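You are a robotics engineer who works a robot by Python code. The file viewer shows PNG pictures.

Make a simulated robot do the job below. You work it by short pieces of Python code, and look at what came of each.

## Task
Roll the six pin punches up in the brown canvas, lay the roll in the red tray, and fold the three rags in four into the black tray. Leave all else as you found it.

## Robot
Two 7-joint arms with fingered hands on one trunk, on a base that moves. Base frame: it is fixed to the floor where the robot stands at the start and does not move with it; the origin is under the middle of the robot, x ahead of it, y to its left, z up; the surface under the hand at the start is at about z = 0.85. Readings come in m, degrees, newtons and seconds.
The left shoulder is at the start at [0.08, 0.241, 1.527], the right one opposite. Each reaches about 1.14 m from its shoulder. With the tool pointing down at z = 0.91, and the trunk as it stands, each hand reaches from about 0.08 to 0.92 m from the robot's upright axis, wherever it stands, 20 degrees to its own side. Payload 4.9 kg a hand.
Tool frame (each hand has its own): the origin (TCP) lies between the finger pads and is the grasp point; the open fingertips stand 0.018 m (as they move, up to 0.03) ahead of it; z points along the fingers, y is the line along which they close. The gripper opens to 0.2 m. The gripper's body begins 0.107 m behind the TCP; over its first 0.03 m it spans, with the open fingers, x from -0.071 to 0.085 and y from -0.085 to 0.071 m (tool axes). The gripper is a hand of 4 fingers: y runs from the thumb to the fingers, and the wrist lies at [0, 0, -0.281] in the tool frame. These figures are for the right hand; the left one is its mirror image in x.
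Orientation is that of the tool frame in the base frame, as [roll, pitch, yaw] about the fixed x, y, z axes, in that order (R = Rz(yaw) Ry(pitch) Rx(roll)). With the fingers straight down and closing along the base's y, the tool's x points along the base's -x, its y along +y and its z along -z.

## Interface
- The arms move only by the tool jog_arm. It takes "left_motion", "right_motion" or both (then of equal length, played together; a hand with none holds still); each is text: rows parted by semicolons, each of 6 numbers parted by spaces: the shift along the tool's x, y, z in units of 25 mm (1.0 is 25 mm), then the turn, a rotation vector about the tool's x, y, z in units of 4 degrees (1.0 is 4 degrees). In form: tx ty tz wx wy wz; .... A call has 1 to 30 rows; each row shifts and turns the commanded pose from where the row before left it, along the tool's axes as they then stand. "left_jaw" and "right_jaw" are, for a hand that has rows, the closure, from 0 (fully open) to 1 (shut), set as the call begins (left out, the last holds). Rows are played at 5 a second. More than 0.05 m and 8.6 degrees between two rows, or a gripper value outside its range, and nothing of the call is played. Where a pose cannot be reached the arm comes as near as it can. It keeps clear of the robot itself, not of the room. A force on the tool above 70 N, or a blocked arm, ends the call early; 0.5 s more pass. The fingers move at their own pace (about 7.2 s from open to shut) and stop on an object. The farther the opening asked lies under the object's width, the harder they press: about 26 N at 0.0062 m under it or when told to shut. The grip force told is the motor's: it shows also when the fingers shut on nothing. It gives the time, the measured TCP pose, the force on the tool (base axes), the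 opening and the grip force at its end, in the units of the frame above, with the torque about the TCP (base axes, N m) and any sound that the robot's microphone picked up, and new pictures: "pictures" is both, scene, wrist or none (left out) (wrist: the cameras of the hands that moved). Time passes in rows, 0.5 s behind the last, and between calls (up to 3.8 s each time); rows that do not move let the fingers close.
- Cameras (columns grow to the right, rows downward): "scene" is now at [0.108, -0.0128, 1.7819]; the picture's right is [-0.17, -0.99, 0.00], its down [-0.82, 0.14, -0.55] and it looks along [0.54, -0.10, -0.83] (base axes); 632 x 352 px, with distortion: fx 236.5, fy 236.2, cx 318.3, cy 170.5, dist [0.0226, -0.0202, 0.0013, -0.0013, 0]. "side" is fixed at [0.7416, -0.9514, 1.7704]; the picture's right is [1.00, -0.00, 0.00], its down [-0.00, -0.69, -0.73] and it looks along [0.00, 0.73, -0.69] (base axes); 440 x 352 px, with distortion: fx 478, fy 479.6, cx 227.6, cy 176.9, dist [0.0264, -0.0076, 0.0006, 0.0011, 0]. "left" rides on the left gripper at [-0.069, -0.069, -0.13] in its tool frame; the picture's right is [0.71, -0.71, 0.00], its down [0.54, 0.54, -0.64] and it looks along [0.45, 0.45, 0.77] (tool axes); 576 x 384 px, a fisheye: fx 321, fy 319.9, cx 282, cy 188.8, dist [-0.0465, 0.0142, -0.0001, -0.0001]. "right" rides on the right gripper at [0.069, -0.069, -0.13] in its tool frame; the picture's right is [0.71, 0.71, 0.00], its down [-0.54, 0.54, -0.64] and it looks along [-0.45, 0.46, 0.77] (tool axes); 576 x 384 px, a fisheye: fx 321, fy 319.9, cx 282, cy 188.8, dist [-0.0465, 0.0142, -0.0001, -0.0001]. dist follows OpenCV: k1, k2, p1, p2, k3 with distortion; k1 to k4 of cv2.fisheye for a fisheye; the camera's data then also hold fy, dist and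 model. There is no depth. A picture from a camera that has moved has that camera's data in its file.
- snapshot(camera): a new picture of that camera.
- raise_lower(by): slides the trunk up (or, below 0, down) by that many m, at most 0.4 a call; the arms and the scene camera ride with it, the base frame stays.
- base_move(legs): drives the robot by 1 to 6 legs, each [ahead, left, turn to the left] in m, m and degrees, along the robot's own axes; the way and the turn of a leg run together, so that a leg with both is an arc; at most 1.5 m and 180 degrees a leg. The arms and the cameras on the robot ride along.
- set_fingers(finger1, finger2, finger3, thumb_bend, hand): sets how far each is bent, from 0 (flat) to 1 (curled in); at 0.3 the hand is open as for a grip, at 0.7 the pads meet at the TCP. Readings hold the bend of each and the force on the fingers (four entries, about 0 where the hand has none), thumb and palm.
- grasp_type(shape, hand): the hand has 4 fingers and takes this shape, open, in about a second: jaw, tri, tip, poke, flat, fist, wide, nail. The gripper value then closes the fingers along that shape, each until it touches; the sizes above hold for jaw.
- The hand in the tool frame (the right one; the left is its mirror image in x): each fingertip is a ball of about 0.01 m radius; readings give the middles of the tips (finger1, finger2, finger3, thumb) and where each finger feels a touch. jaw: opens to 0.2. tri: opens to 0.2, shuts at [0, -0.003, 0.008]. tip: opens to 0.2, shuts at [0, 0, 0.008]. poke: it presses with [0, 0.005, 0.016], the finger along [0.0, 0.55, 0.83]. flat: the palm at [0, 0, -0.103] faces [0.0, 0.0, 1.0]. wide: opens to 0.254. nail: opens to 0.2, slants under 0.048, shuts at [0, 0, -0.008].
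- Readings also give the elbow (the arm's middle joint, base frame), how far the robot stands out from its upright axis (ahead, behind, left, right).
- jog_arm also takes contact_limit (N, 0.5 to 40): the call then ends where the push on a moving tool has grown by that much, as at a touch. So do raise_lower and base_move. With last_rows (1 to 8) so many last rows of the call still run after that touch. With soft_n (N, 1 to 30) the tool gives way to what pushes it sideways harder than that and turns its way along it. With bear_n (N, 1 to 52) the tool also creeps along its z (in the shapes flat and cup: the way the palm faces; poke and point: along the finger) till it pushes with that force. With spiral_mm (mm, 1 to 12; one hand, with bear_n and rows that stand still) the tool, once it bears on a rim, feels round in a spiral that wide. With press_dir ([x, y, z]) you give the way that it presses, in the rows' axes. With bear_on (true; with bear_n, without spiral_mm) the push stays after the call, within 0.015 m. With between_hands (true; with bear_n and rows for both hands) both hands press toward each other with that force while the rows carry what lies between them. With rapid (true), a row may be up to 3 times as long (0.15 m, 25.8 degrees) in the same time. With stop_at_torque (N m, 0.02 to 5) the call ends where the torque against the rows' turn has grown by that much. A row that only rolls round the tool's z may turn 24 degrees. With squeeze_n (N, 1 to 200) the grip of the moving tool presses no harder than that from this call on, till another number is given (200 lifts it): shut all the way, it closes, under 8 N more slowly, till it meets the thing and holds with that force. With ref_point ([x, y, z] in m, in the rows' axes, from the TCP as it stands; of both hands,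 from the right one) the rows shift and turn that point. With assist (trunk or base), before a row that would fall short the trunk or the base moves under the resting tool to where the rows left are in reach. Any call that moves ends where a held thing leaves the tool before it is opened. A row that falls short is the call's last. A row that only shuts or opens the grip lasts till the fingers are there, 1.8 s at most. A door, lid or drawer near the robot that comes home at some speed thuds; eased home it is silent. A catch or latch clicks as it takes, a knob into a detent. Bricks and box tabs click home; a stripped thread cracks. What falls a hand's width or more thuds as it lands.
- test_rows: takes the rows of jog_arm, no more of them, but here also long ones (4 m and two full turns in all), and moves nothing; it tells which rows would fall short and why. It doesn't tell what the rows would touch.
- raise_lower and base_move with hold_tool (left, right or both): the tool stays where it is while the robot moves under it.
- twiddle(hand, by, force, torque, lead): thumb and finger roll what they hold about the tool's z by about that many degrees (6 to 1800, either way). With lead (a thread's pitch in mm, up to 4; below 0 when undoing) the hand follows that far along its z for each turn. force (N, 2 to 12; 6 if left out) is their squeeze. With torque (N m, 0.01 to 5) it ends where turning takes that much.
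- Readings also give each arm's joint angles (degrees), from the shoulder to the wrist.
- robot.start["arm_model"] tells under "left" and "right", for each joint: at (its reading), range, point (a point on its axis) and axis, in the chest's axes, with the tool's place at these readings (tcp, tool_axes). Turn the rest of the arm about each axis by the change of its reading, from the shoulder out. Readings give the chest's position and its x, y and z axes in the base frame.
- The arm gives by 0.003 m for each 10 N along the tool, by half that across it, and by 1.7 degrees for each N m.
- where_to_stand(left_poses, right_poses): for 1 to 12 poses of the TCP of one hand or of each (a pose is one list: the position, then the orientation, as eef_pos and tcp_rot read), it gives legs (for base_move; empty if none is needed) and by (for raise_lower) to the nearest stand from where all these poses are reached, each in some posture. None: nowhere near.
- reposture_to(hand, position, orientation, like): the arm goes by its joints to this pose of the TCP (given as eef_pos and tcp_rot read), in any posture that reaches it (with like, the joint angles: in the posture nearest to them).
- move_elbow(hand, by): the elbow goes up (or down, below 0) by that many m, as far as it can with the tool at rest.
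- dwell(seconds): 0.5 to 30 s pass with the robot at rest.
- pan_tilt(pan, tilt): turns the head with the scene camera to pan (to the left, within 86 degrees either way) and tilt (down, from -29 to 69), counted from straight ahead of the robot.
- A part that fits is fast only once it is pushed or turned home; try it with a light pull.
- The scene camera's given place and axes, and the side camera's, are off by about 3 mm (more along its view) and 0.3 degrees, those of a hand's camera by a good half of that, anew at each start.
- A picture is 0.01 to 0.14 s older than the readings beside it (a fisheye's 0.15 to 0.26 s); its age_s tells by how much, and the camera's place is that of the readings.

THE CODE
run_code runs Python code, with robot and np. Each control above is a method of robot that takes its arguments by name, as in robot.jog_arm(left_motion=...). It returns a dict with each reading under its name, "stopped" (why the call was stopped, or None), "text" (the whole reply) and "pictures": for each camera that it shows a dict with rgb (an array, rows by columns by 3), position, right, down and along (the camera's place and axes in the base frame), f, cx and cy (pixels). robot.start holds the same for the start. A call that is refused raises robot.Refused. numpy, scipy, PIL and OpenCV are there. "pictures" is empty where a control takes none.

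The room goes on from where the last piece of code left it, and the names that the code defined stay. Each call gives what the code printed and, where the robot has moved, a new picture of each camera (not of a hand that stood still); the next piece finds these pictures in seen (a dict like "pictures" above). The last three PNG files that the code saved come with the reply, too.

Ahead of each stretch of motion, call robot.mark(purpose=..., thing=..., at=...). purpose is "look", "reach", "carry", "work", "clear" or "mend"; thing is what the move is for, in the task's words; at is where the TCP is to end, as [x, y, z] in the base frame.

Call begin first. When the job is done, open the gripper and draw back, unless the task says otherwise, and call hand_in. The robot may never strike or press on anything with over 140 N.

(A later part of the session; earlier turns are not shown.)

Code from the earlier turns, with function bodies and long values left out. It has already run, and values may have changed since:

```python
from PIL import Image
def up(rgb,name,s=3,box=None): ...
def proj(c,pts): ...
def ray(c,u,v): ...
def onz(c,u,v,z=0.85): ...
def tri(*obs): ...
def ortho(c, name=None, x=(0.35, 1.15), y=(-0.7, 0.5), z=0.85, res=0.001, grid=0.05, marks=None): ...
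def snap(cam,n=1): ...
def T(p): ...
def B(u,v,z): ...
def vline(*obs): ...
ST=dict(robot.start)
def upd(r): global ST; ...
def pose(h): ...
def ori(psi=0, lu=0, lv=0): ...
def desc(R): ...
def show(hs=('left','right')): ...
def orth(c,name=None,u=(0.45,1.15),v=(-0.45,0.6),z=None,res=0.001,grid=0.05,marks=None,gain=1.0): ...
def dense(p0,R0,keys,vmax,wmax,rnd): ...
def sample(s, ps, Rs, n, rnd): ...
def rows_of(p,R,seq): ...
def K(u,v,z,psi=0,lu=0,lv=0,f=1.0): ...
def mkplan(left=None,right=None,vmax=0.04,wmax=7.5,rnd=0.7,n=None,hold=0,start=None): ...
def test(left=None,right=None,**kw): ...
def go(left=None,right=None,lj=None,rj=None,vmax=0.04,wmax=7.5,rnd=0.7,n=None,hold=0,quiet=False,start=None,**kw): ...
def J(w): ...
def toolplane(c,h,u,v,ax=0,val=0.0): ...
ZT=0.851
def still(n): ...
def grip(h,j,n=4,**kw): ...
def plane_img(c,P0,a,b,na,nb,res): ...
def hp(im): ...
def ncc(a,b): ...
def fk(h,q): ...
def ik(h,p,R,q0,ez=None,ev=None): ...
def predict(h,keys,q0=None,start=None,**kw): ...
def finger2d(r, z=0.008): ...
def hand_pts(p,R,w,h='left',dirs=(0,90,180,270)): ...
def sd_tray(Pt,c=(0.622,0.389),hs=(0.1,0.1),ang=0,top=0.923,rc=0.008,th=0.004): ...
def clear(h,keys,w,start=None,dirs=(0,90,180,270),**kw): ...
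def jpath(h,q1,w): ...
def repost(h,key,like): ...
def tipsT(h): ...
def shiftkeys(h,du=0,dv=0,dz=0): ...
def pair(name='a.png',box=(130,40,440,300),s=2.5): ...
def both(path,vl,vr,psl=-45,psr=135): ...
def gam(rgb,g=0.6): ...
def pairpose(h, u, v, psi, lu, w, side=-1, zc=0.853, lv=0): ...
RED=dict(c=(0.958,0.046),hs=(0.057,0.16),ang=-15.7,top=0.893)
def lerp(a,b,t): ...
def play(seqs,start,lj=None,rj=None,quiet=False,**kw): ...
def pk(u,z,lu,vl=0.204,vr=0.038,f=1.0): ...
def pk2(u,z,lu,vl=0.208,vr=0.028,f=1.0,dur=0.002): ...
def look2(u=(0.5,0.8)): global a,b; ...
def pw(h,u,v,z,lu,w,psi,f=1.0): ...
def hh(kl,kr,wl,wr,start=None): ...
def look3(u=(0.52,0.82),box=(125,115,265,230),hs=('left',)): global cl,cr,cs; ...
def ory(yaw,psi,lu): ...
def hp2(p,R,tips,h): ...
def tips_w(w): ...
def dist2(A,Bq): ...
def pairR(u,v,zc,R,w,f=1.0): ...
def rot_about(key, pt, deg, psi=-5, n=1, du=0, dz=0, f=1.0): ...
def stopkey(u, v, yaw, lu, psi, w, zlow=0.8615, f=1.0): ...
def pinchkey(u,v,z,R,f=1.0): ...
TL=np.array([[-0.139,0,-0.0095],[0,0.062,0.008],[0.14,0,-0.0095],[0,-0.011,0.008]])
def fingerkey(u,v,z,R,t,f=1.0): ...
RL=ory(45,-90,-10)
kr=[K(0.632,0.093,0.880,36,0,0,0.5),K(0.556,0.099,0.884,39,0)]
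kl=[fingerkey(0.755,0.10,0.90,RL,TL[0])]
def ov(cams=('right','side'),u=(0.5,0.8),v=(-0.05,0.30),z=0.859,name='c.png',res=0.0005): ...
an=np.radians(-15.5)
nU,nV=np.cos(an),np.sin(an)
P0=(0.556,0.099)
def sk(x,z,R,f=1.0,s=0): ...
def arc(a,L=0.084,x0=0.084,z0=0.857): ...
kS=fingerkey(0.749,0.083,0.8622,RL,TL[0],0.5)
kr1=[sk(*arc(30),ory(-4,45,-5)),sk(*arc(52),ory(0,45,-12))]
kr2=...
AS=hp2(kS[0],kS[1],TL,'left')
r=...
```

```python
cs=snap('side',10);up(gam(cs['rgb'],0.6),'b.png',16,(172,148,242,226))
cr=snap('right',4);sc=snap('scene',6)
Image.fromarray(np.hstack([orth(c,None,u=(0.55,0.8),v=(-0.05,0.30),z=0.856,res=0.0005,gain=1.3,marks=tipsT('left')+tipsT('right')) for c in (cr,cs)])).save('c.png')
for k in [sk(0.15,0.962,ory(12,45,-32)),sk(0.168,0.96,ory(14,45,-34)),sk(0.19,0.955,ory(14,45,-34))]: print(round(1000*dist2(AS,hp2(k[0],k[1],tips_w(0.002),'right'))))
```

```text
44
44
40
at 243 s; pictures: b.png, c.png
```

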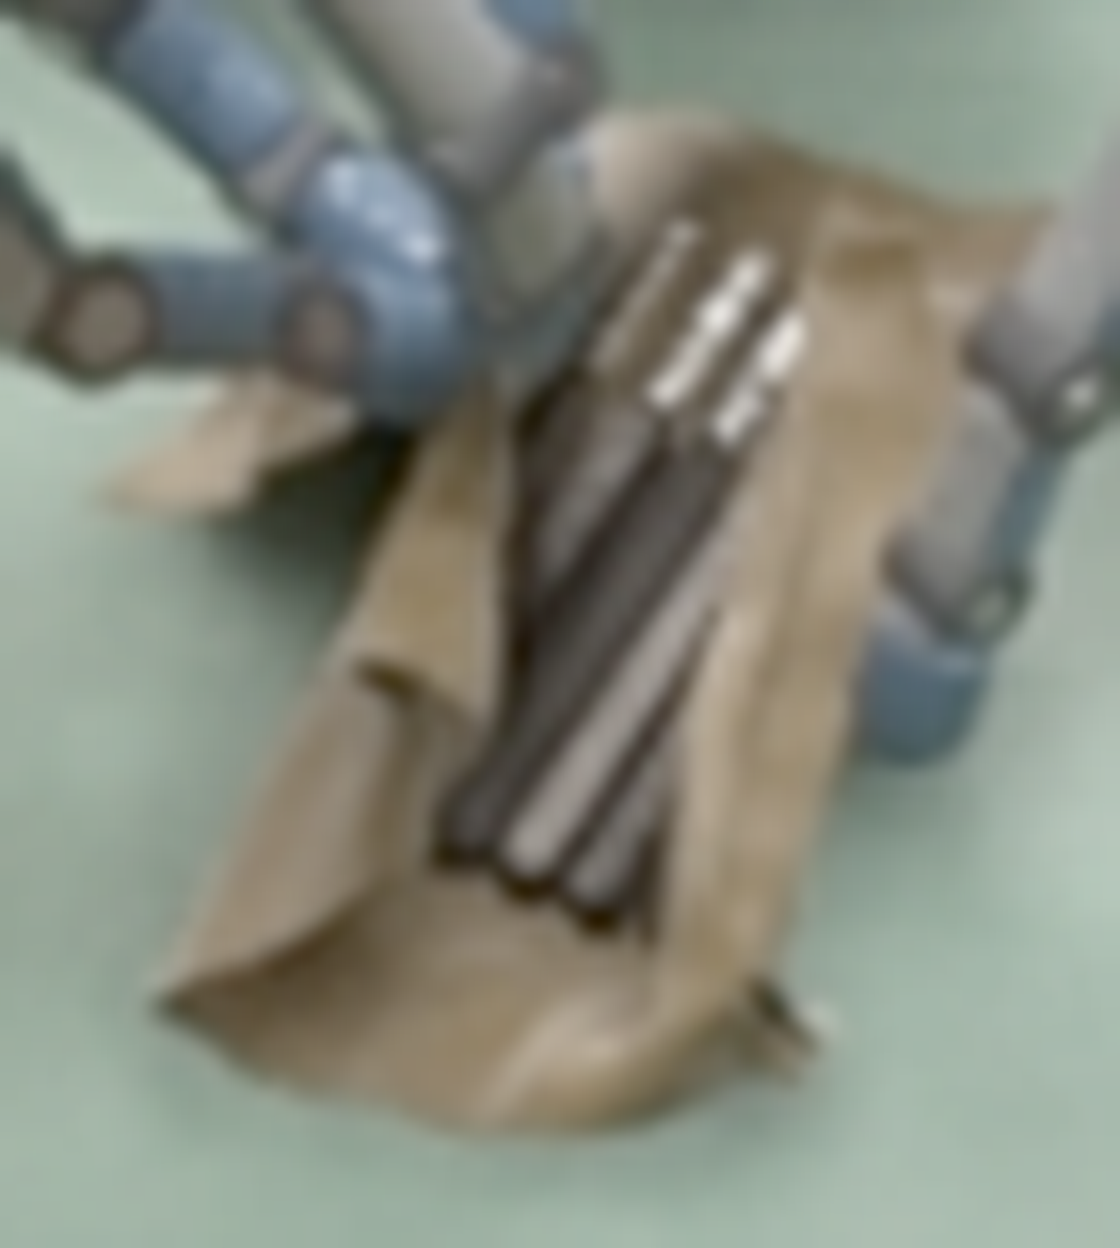

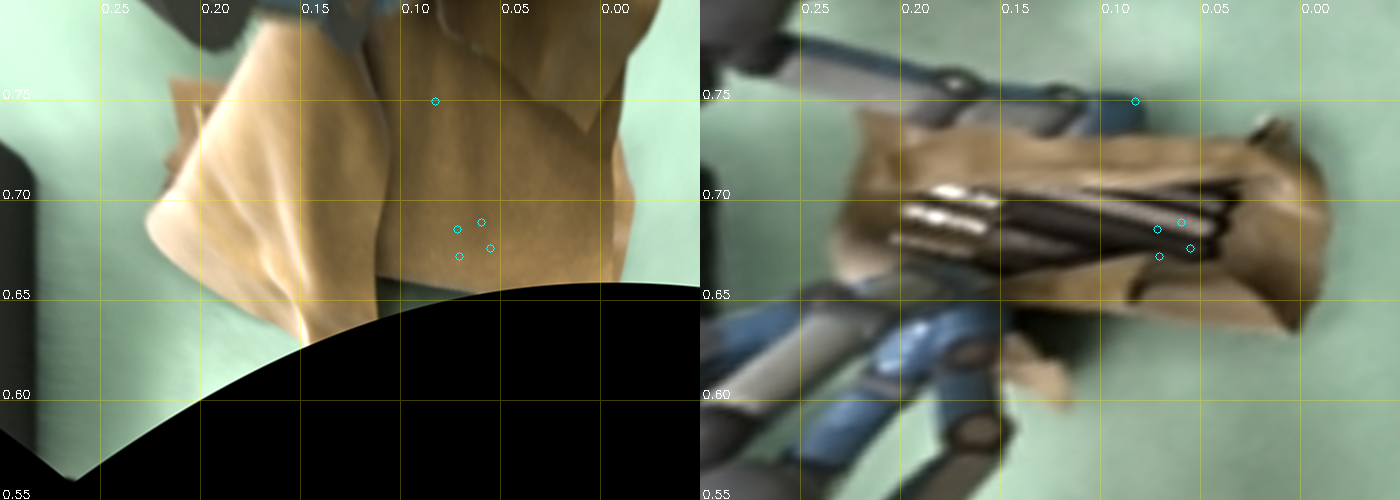

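```python
kr=[sk(0.16,0.965,ory(12,45,-32)),sk(0.189,0.967,ory(14,45,-33))]
robot.mark(purpose='work',thing='pin punches',at=[float(x) for x in kr[-1][0]])
r=go(right=kr,vmax=0.008,rnd=0.5);show(('left',))
cs=snap('side',10);up(gam(cs['rgb'],0.6),'b.png',16,(172,148,242,226))
cr=snap('right',4);sc=snap('scene',6)
Image.fromarray(np.hstack([orth(c,None,u=(0.55,0.8),v=(-0.05,0.30),z=0.856,res=0.0005,gain=1.3,marks=tipsT('left')+tipsT('right')) for c in (cr,cs)])).save('c.png')
```

```text
t 245.2 stopped None
right uvz [0.7338 0.0473 0.9737] psi,lu,lv [ 58.9 -32.4  -8.2] F [-1.9, -0.3, 0.0] w 0.0026 grip 26.0 ff [0.1, 0.1, 0.1, 0.0, 0.1, 0.0] 
    elbow [ 0.5993 -0.4064  1.194 ] q [34.6, 42.7, -103.0, 110.5, 8.4, -91.4, 35.4]
    err right [-0.0001 -0.0002 -0.    ] 0.43 rows 9
    ["right joints allow a turn about the tool's z of: [170.0, -270.0]", 'stops so far: 1']
t 245.2 stopped None
left uvz [0.8472 0.1801 0.8766] psi,lu,lv [-44.5  -7.1  -7.2] F [1.5, -2.1, -0.4] w 0.1257 grip 0.0 ff [0.0, 0.0, 0.0, 0.0, 0.0, 0.0] 
    elbow [0.4275 0.2932 1.231 ] q [24.6, 47.3, -79.9, 69.8, 36.8, -80.2, -17.3]
at 245 s; pictures: scene, right, side, b.png, c.png
```

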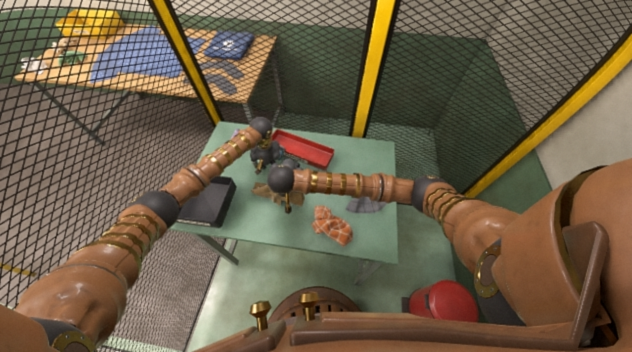

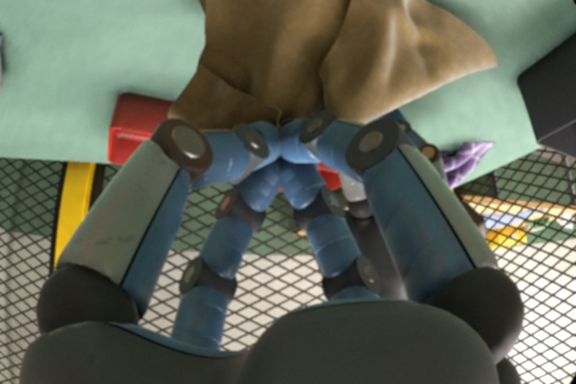

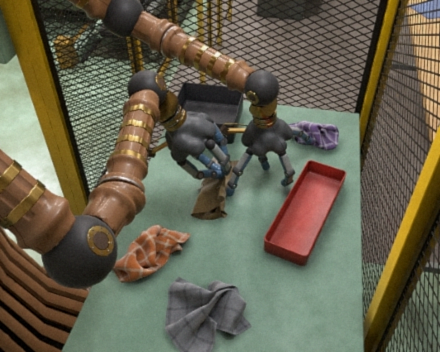

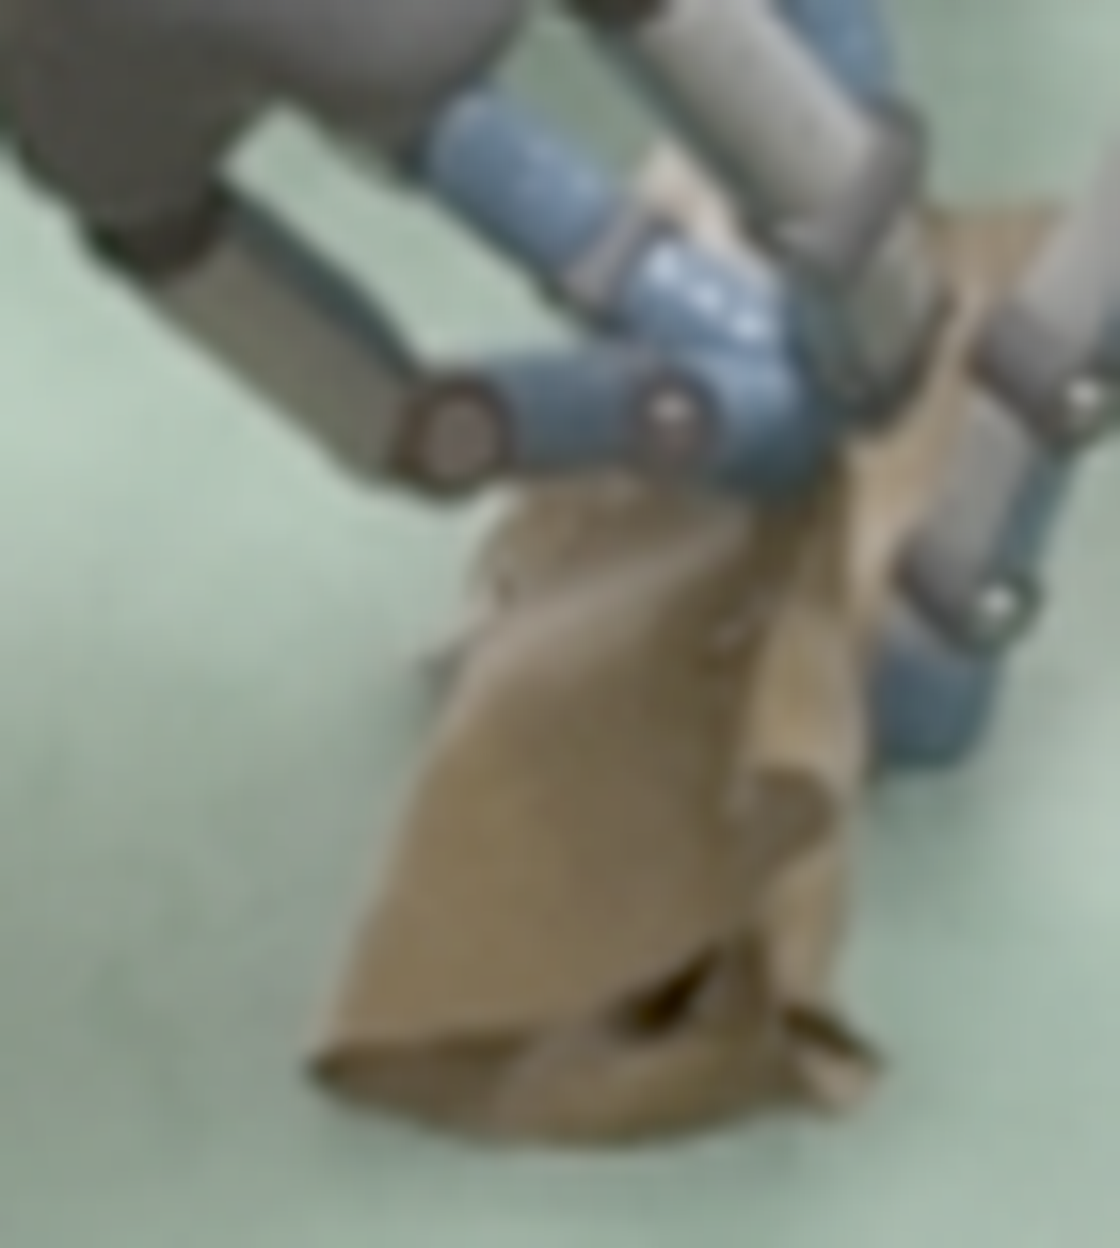

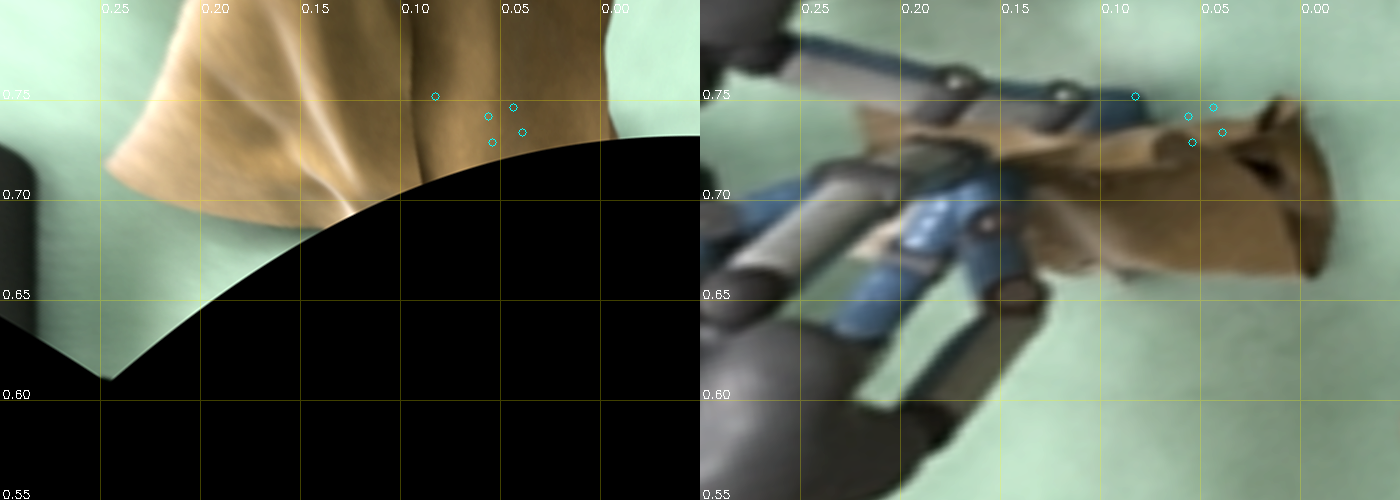

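```python
kr=[sk(0.207,0.967,ory(14,45,-33))]
robot.mark(purpose='work',thing='pin punches',at=[float(x) for x in kr[-1][0]])
r=go(right=kr,vmax=0.007,rnd=0.4);show(('left',))
kr=[sk(0.15,0.970,ory(10,45,-28)),sk(0.09,0.962,ory(4,45,-18)),sk(0.05,0.94,ory(0,45,-10))]
r=go(right=kr,vmax=0.025,rnd=0.5);show(('left',))
cs=snap('side',10);up(gam(cs['rgb'],0.6),'b.png',16,(172,148,242,226))
cc=ov(u=(0.55,0.8),z=0.86)
```

```text
t 246.6 stopped None
right uvz [0.7509 0.0433 0.9737] psi,lu,lv [ 58.9 -31.7  -8. ] F [-1.3, 1.6, -3.6] w 0.0026 grip 25.6 ff [0.0, 0.1, 0.0, 0.1, 0.0, 0.1] 
    elbow [ 0.6032 -0.4108  1.198 ] q [35.1, 43.3, -101.7, 109.3, 10.1, -90.1, 33.8]
    err right [-0.0004  0.0006 -0.    ] 0.39 rows 4
    ["right joints allow a turn about the tool's z of: [180.0, -270.0]", 'stops so far: 1']
t 246.6 stopped None
left uvz [0.8474 0.1801 0.8766] psi,lu,lv [-44.4  -7.1  -7.2] F [1.7, -2.6, -0.5] w 0.1247 grip 0.4 ff [0.7, 0.1, 0.0, 0.0, 0.1, 0.1] 
    elbow [0.4285 0.2933 1.231 ] q [24.6, 47.3, -79.8, 69.9, 36.8, -80.3, -17.2]
t 248.9 stopped None
right uvz [0.6031 0.0851 0.9469] psi,lu,lv [ 45.2 -10.3   0.2] F [-0.2, 0.2, 0.1] w 0.0026 grip 25.9 ff [0.0, 0.0, 0.1, 0.0, 0.1, 0.0] 
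    elbow [ 0.55   -0.3249  1.155 ] q [19.4, 32.8, -86.0, 104.8, 23.0, -105.0, 45.5]
    err right [ 0.0003 -0.0005 -0.001 ] 0.39 rows 8
    ["right joints allow a turn about the tool's z of: [150.0, -260.0]", 'stops so far: 1']
t 248.9 stopped None
left uvz [0.8468 0.1804 0.8768] psi,lu,lv [-44.7  -7.   -7. ] F [0.3, -1.9, 0.7] w 0.1271 grip 0.1 ff [0.0, 0.1, 0.0, 0.0, 0.1, 0.1] 
    elbow [0.4285 0.2933 1.232 ] q [24.5, 47.4, -79.8, 69.7, 37.1, -80.2, -17.6]
at 249 s; pictures: scene, right, side, b.png, c.png
```

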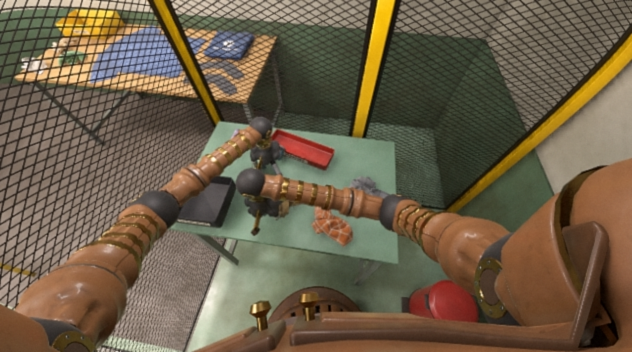

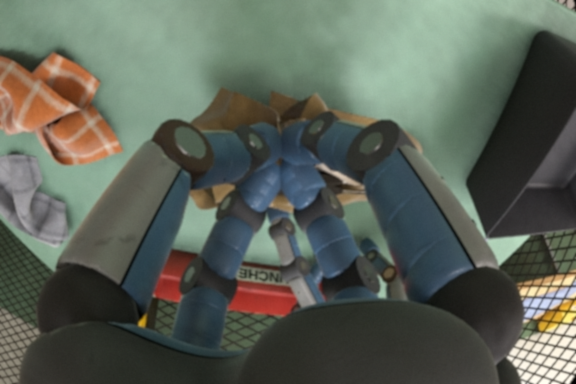

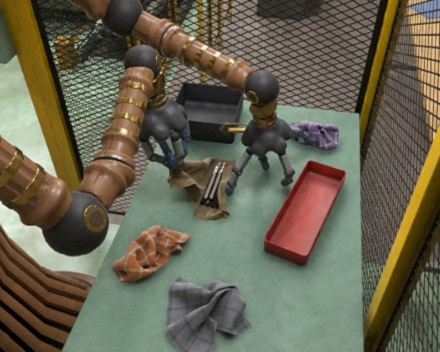

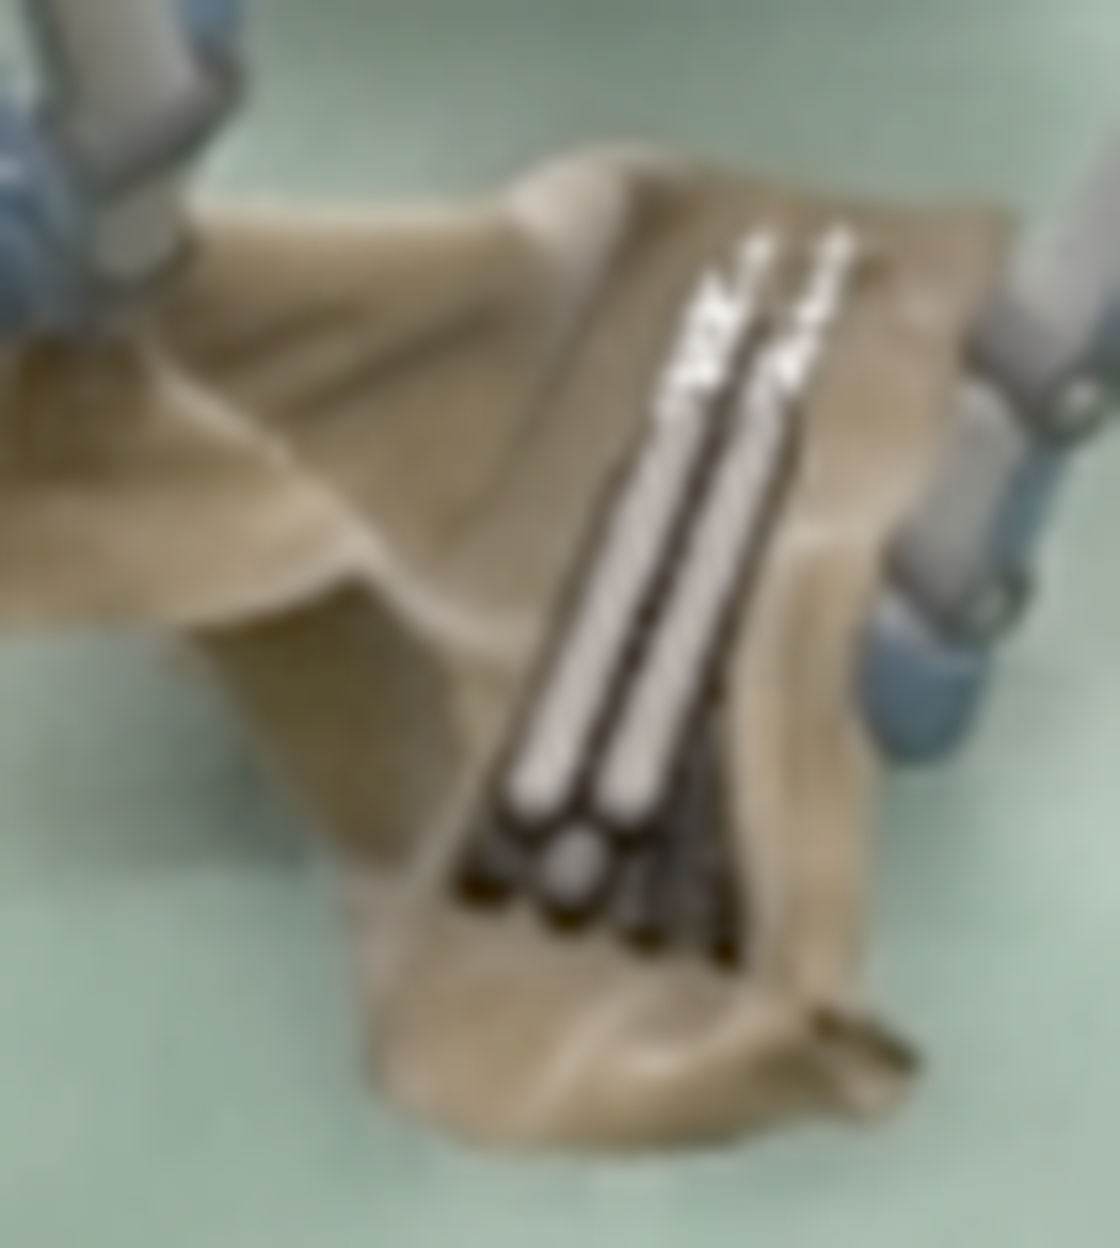

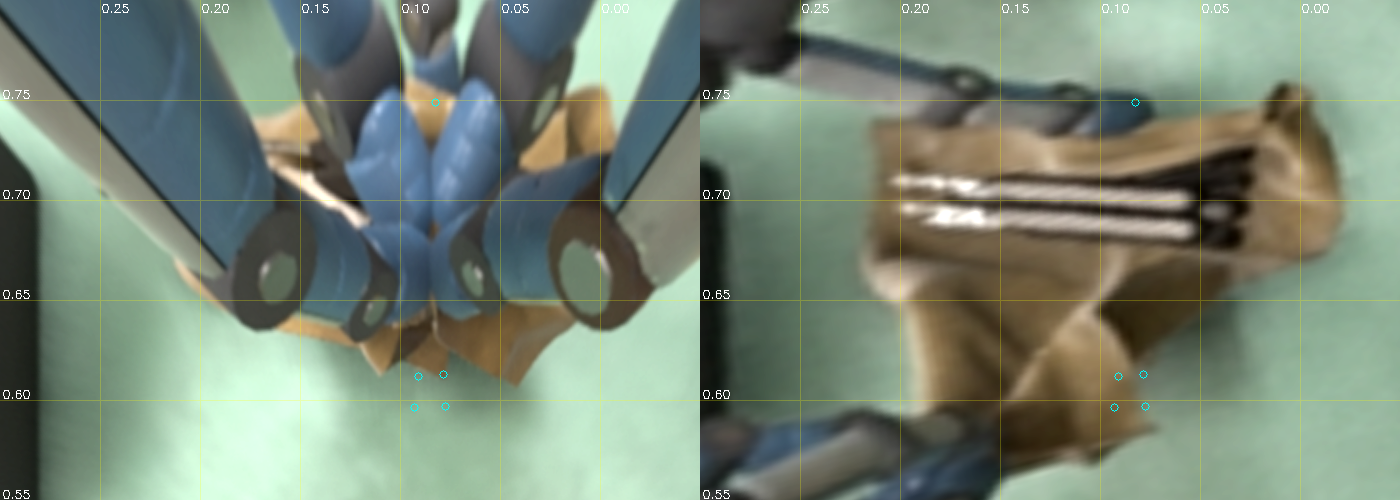

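```python
RL=ory(45,-90,-12)
kr=[pinchkey(0.572,0.088,0.905,ory(-3,45,-4)),pinchkey(0.555,0.088,0.878,ory(-4,45,0),0.6),pinchkey(0.47,0.088,0.874,ory(-4,45,0),0.36)]
kl=[fingerkey(0.752,0.083,0.90,RL,TL[0]),fingerkey(0.70,0.083,0.915,RL,TL[0])]
test(left=kl,right=kr);predict('left',kl+[fingerkey(0.64,0.083,0.885,RL,TL[0])])
robot.mark(purpose='work',thing='brown canvas',at=[float(x) for x in kr[-1][0]])
r=go(right=kr,left=kl,vmax=0.03,rnd=0.6)
cs=snap('side',10);up(gam(cs['rgb'],0.6),'b.png',10,(125,135,235,226))
cc=ov(u=(0.45,0.72),z=0.86)
```

```text
11 rows: every row is in reach
left fingertips at the last pose, as now bent (base frame): [[0.703, -0.043, 0.916], [0.852, -0.013, 0.927], [0.927, 0.111, 0.973], [0.808, 0.052, 0.922]]
right fingertips at the last pose, as now bent (base frame): [[0.472, 0.013, 0.874], [0.487, 0.007, 0.874], [0.484, -0.006, 0.874], [0.468, -0.003, 0.874]]
left pred elbow v range 0.2958 0.3377 end [0.3322 0.3377 1.193 ] q [ 43.  41. -91.  94.  30. -90. -13.] maxerr 0.0
t 252.4 stopped None
left uvz [0.7975 0.1809 0.9346] psi,lu,lv [-45.2  -8.7  -8.1] F [0.3, -0.3, -0.3] w 0.1274 grip 0.2 ff [0.0, 0.0, 0.0, 0.0, 0.1, 0.0] 
    elbow [0.3822 0.3297 1.221 ] q [34.9, 45.7, -84.0, 88.0, 33.7, -89.5, -14.0]
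right uvz [0.4703 0.088  0.8823] psi,lu,lv [41.2  0.  -0. ] F [1.3, 0.2, 0.1] w 0.0026 grip 25.7 ff [0.1, 0.0, 0.1, 0.1, 0.0, 0.0] 
    elbow [ 0.4709 -0.3261  1.114 ] q [20.3, 21.7, -90.1, 103.3, 22.0, -102.2, 51.5]
    err left [-0.      0.0004 -0.    ] 0.49 rows 13
    err right [0.0003 0.     0.0003] 0.2 rows 13
    ["left joints allow a turn about the tool's z of: [190.0, -190.0]", "right joints allow a turn about the tool's z of: [140.0, -280.0]", 'stops so far: 1']
at 260 s; pictures: scene, right, left, side, b.png, c.png
```

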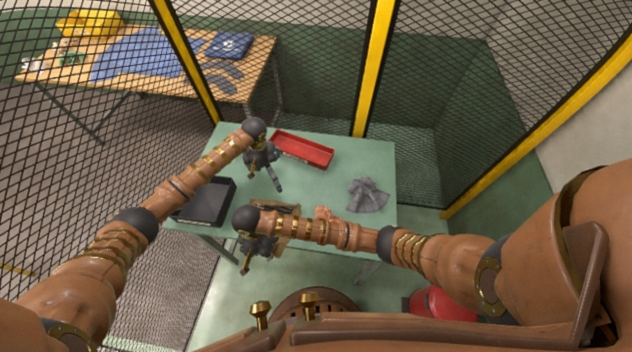

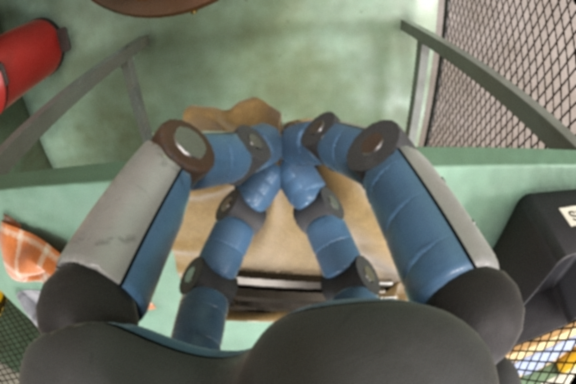

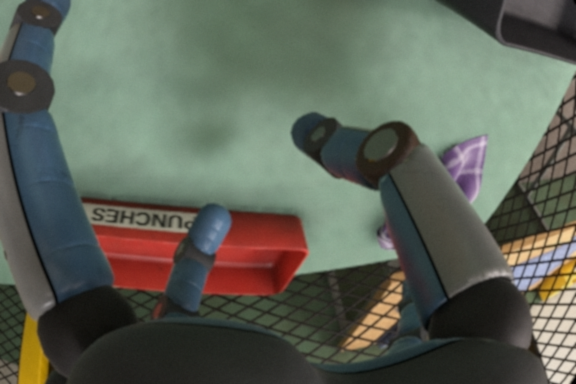

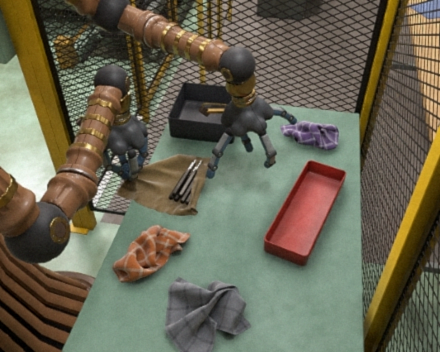

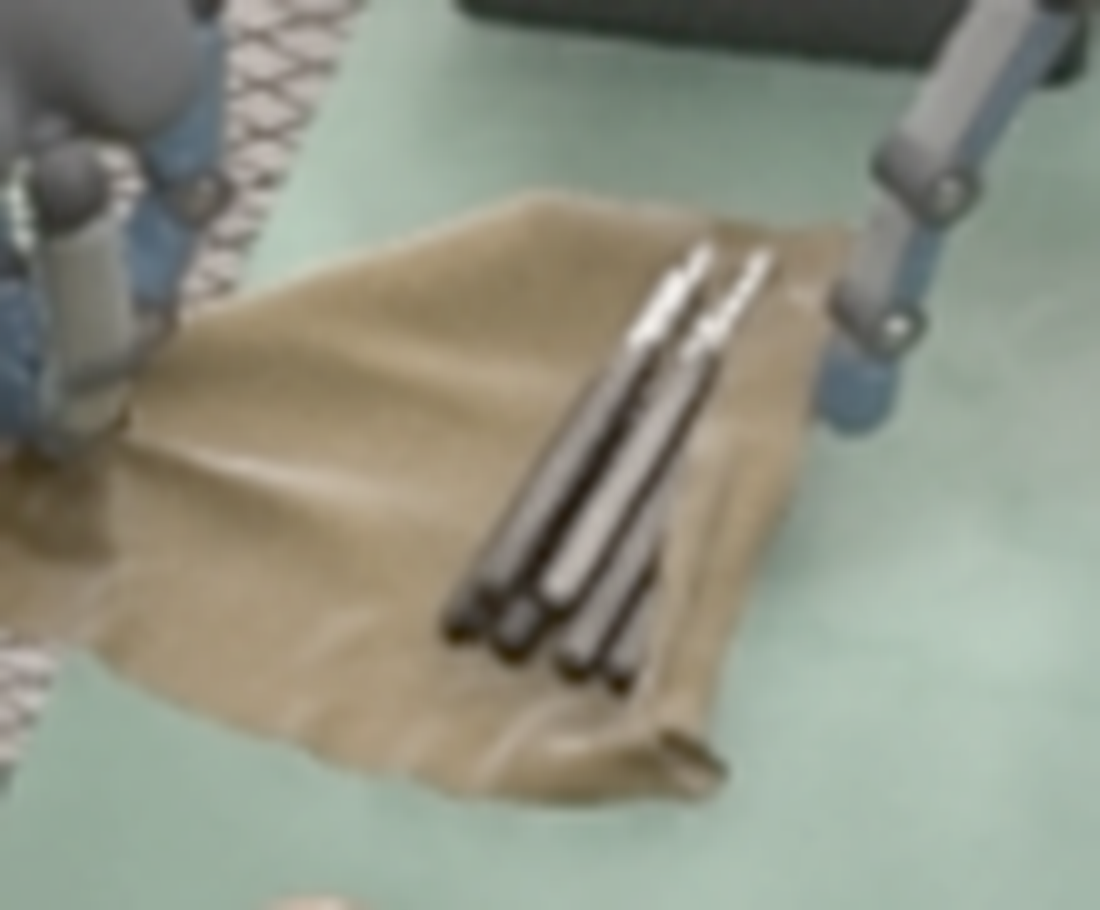

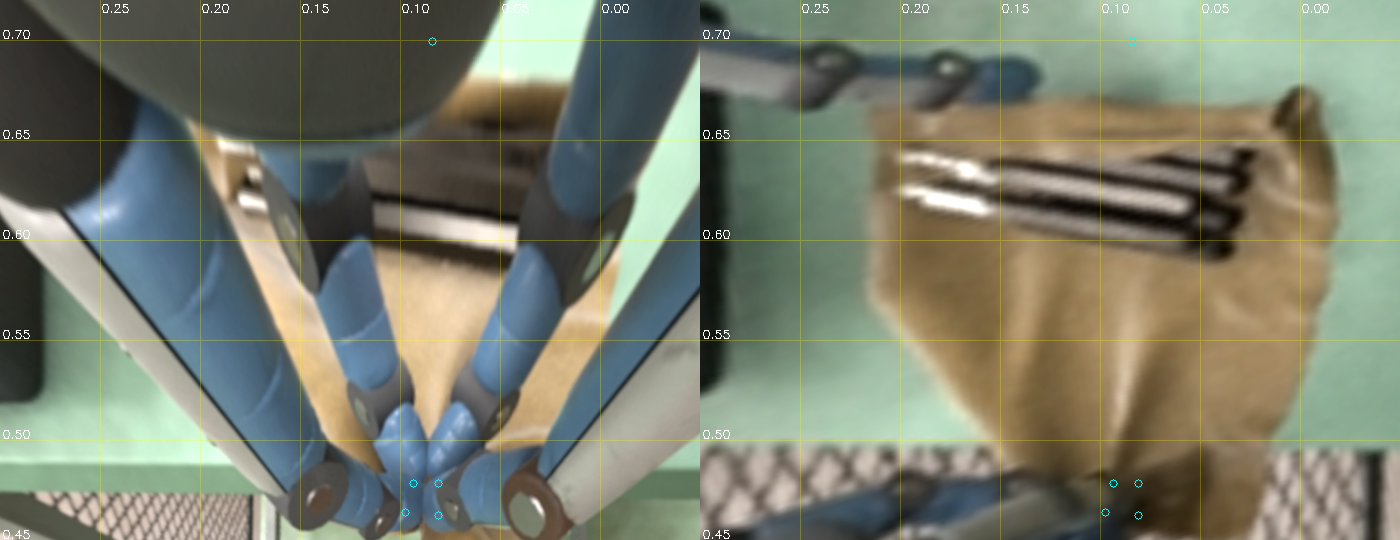

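```python
def fk1(u,v,z,f=1.0): return fingerkey(u,v,z,RL,TL[0],f)
kl=[fk1(0.666,0.080,0.90),fk1(0.661,0.080,0.886,0.5),fk1(0.661,0.080,0.8755,0.2)]
robot.mark(purpose='work',thing='brown canvas',at=[float(x) for x in fk1(0.76,0.063,0.857)[0]])
clear('left',kl,0.06)
r=go(left=kl,vmax=0.025,rnd=0.4);print(np.round(tipsT('left'),4))
KL=kl[-1]
cs=snap('side',10);up(gam(cs['rgb'],0.6),'b.png',10,(125,135,235,226))
cl=snap('left',3);up(gam(cl['rgb'],0.7),'a.png',2)
```

```text
left clearance mm black,red,table,lfence,bfence [ 55.2  88.4  17.5 326.7 285.8] at rows [4 0 4 0 0]
t 261.5 stopped None
left uvz [0.7579 0.1779 0.8952] psi,lu,lv [-44.8  -8.5  -8.6] F [-0.8, -0.2, -1.6] w 0.1274 grip 0.1 ff [0.1, 0.1, 0.0, 0.0, 0.1, 0.1] 
    elbow [0.3453 0.326  1.194 ] q [40.1, 41.2, -88.9, 90.7, 29.2, -88.4, -13.3]
    err left [-0.0006  0.0003  0.0001] 0.22 rows 6
    ["left joints allow a turn about the tool's z of: [200.0, -160.0]", 'stops so far: 1']
[[0.6605 0.0804 0.8763]
 [0.8022 0.137  0.8867]
 [0.8525 0.2739 0.9338]
 [0.7463 0.1935 0.8831]]
at 267 s; pictures: scene, left, side, b.png, a.png
```

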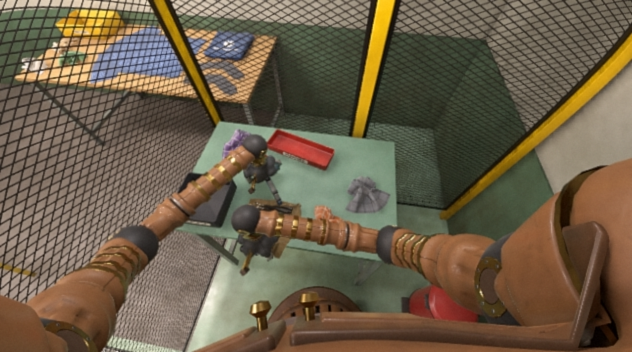

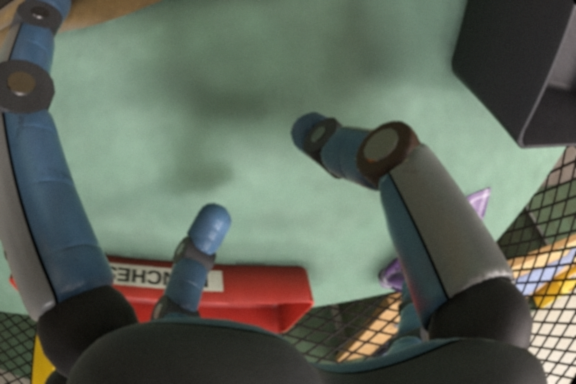

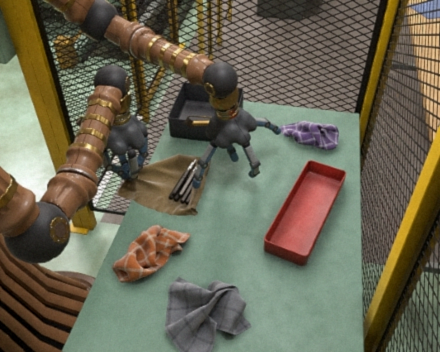

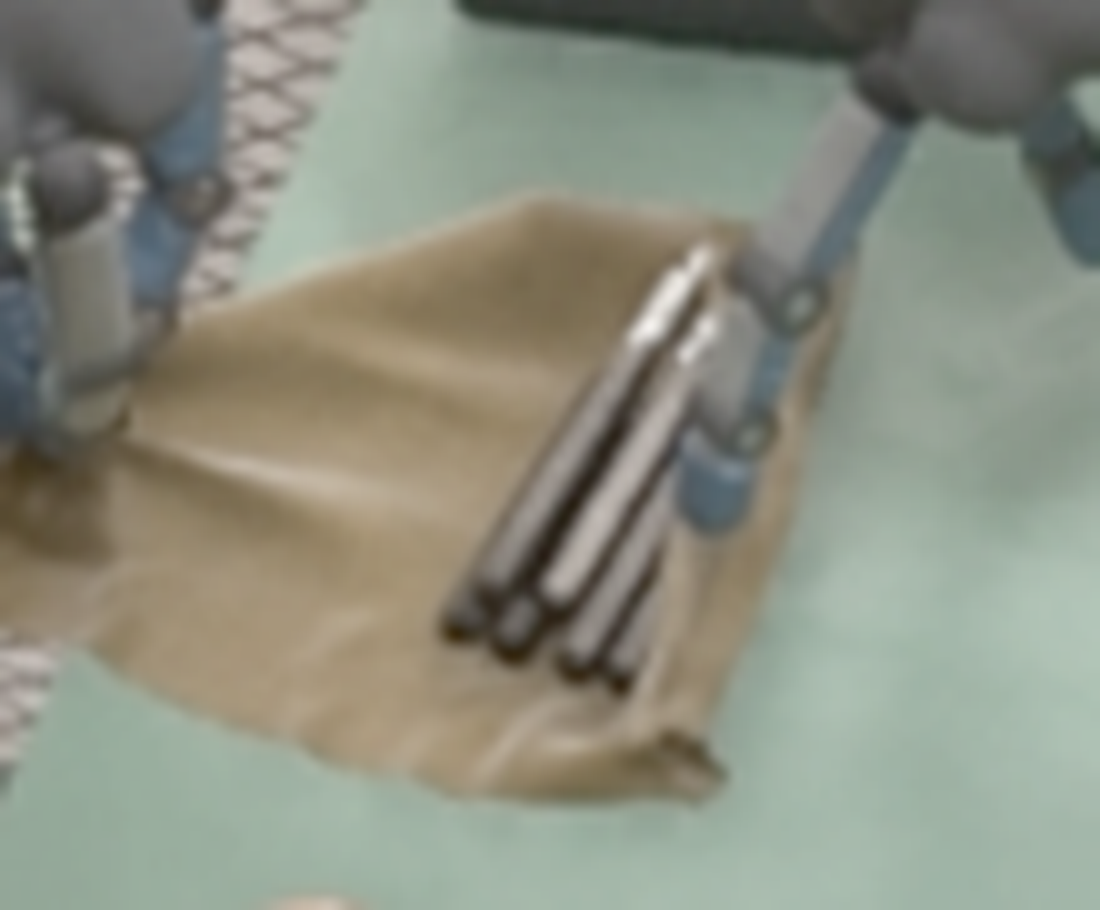

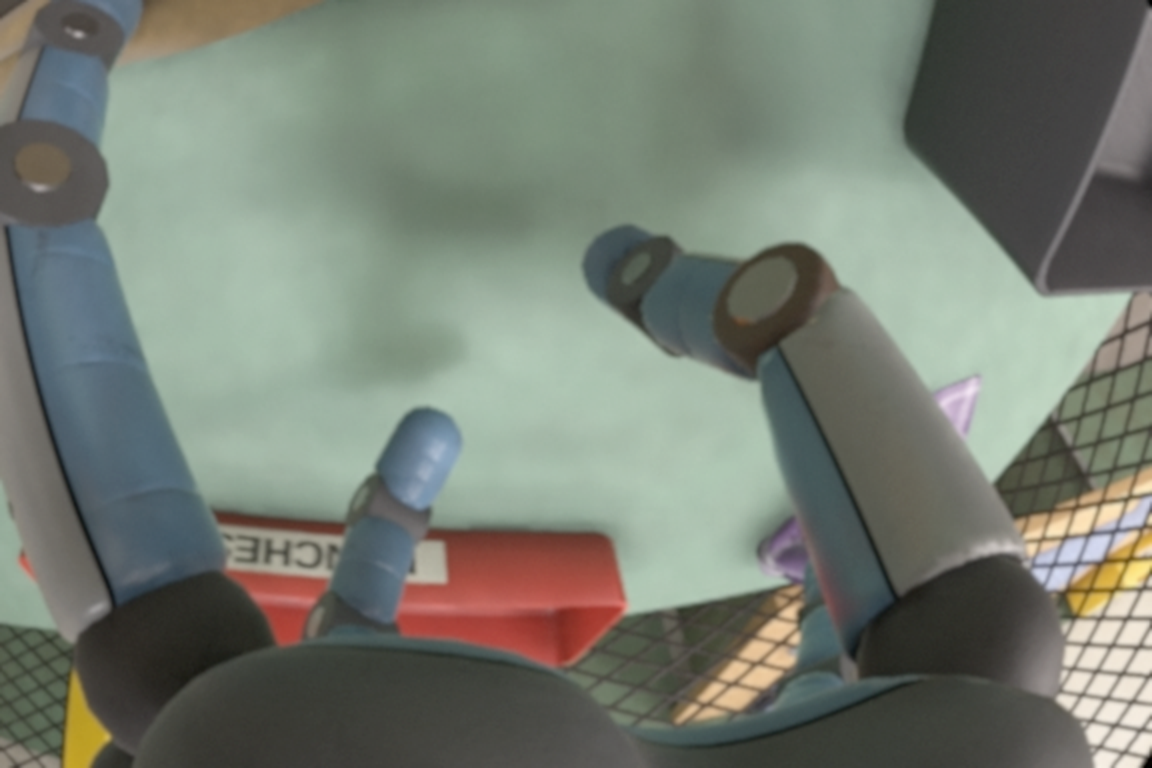

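```python
kl=[fk1(0.662,0.080,0.8705,0.25),fk1(0.668,0.079,0.868,0.3),fk1(0.675,0.078,0.8625,0.3),fk1(0.683,0.0765,0.858,0.4),fk1(0.755,0.064,0.8575,0.8)]
clear('left',kl,0.06)
r=go(left=kl,start={'left':KL[:2]},vmax=0.015,rnd=0.4);print(np.round(tipsT('left'),4))
KL=kl[-1]
cs=snap('side',10);up(gam(cs['rgb'],0.6),'b.png',10,(135,135,245,226))
cc=ov(u=(0.52,0.8),z=0.856)
```

```text
left clearance mm black,red,table,lfence,bfence [ 55.1   8.4  -0.5 329.5 219.4] at rows [0 6 6 0 6]
t 274.8 stopped None
left uvz [0.8519 0.1614 0.8776] psi,lu,lv [-45.   -8.   -8.6] F [-0.7, -1.5, 0.7] w 0.1261 grip 0.9 ff [1.0, 0.2, 0.1, 0.0, 0.0, 0.1] 
    elbow [0.4357 0.2814 1.232 ] q [22.3, 47.3, -79.9, 69.6, 35.1, -80.4, -15.3]
    err left [-0.0007 -0.0001  0.0005] 0.5 rows 14
    ["left joints allow a turn about the tool's z of: [170.0, -170.0]", 'stops so far: 1']
[[0.754  0.0656 0.8579]
 [0.896  0.1205 0.8687]
 [0.9471 0.2572 0.9153]
 [0.8402 0.177  0.8657]]
at 276 s; pictures: scene, left, side, b.png, c.png
```

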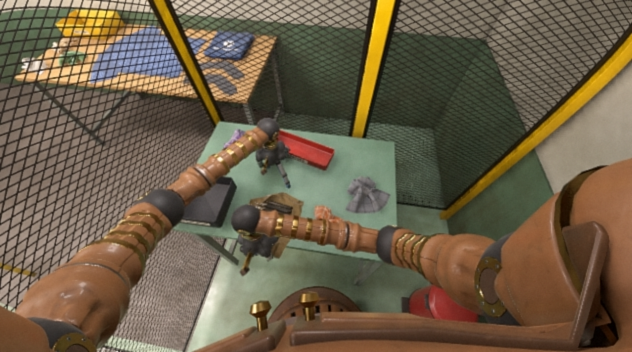

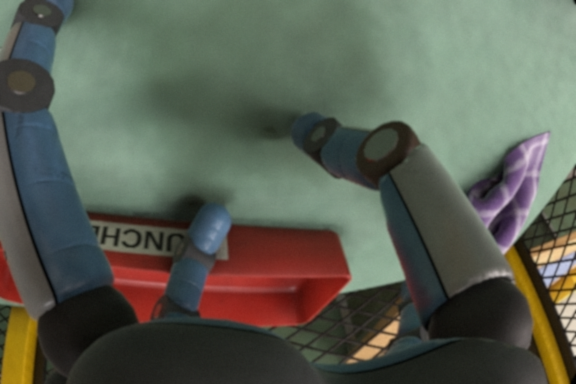

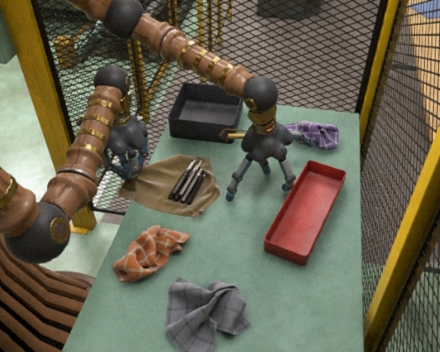

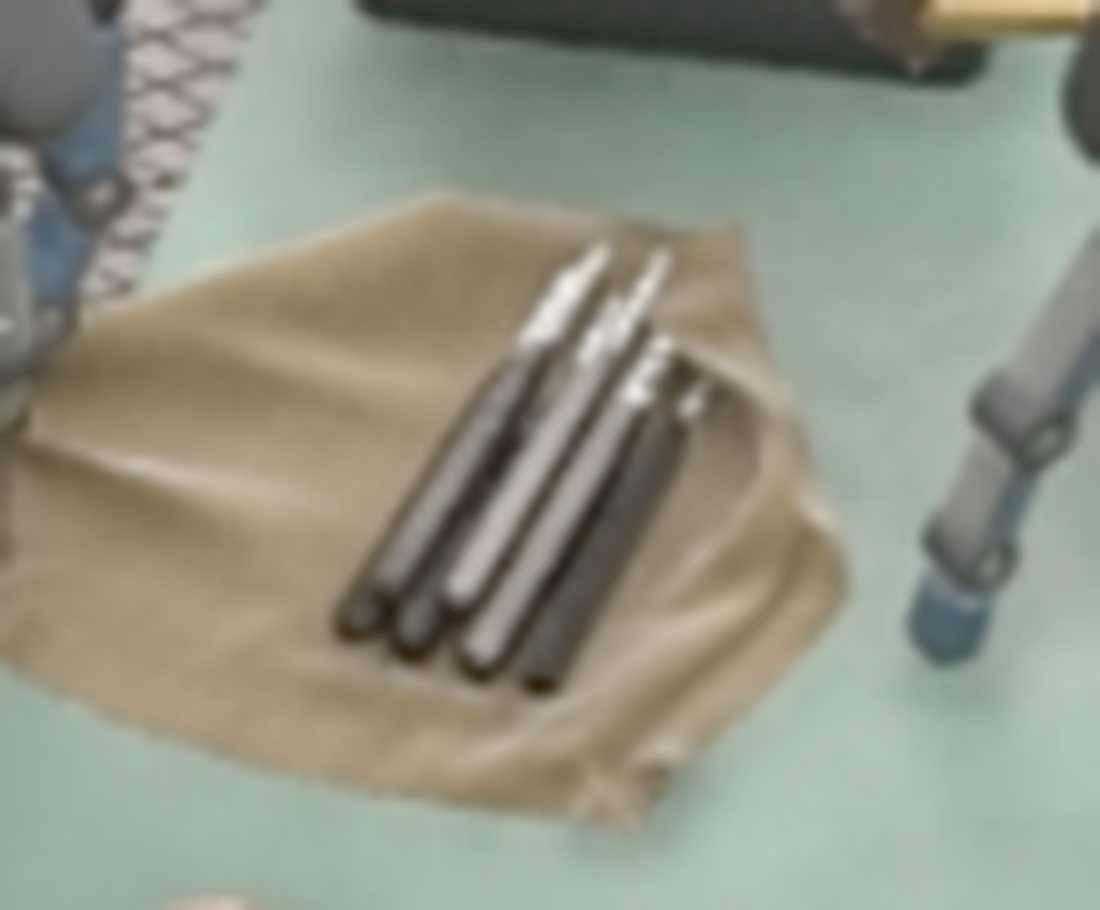

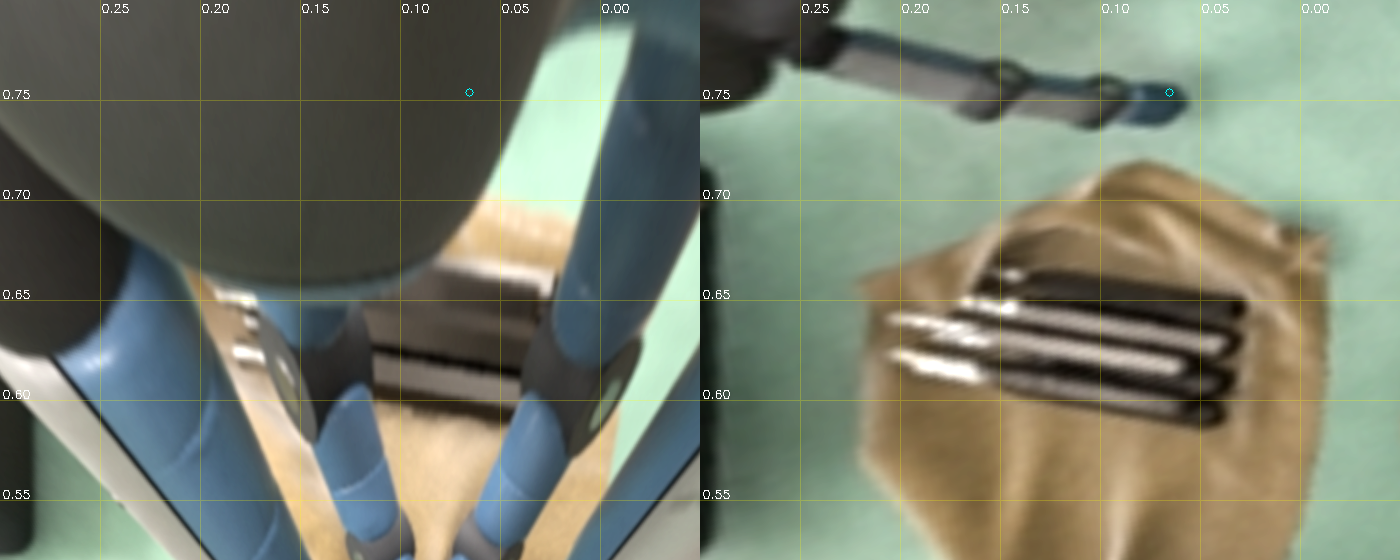

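```python
TL=np.array(ST['left_fingertips']);TL[0]=[-0.139,0,-0.0095];print(TL)
def fk2(u,v,z,psi=-45,f=1.0,lean=15): return fingerkey(u,v,z,ory(psi+90,-90,-lean),TL[0],f)
def clear2(h,keys,tips,**kw):
    o=[]
    for p,R in mkplan(**{h:keys},**kw)[h][1]:
        Pt,rad=hp2(p,R,tips,h);o.append([(sd_tray(Pt)-rad).min(),(sd_tray(Pt,**RED)-rad).min(),(Pt[:,2]-rad).min()-ZT])
    o=np.array(o);print(h,'clear mm black,red,table',np.round(o.min(0)*1000,1),'rows',o.argmin(0),'of',len(o))
print(desc(fk2(0.7,0.1,0.86,-45)[1]),desc(fk2(0.7,0.1,0.86,-65)[1]))
ka=[fk2(0.735,0.085,0.89,-48),fk2(0.682,0.16,0.89,-65),fk2(0.676,0.165,0.872,-65,0.6),fk2(0.677,0.166,0.857,-65,0.25),fk2(0.69,0.169,0.854,-65,0.35),fk2(0.765,0.178,0.854,-65,0.55)]
clear2('left',ka,TL,vmax=0.03);predict('left',ka)
print(np.round([T(ka[-1][0]+x) for x in ka[-1][1].apply(TL)],3))
cs=snap('side',12);up(gam(cs['rgb'],0.6),'b.png',20,(180,150,230,205))
```

```text
[[-0.139   0.     -0.0095]
 [ 0.0004  0.0602  0.0088]
 [ 0.1399 -0.0005 -0.0095]
 [ 0.0003 -0.0192  0.0124]]
[-45.  -10.6 -10.6] [-65.  -13.6  -6.3]
left clear mm black,red,table [35.3 -2.1 -7.5] rows [ 6 14 14] of 15
left pred elbow v range 0.2901 0.3573 end [0.4375 0.3158 1.2579] q [ 26.  52. -84.  63.  41. -68. -41.] maxerr 0.0
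[[0.765 0.178 0.854]
 [0.917 0.182 0.872]
 [1.009 0.292 0.926]
 [0.884 0.255 0.869]]
at 276 s; pictures: b.png
```

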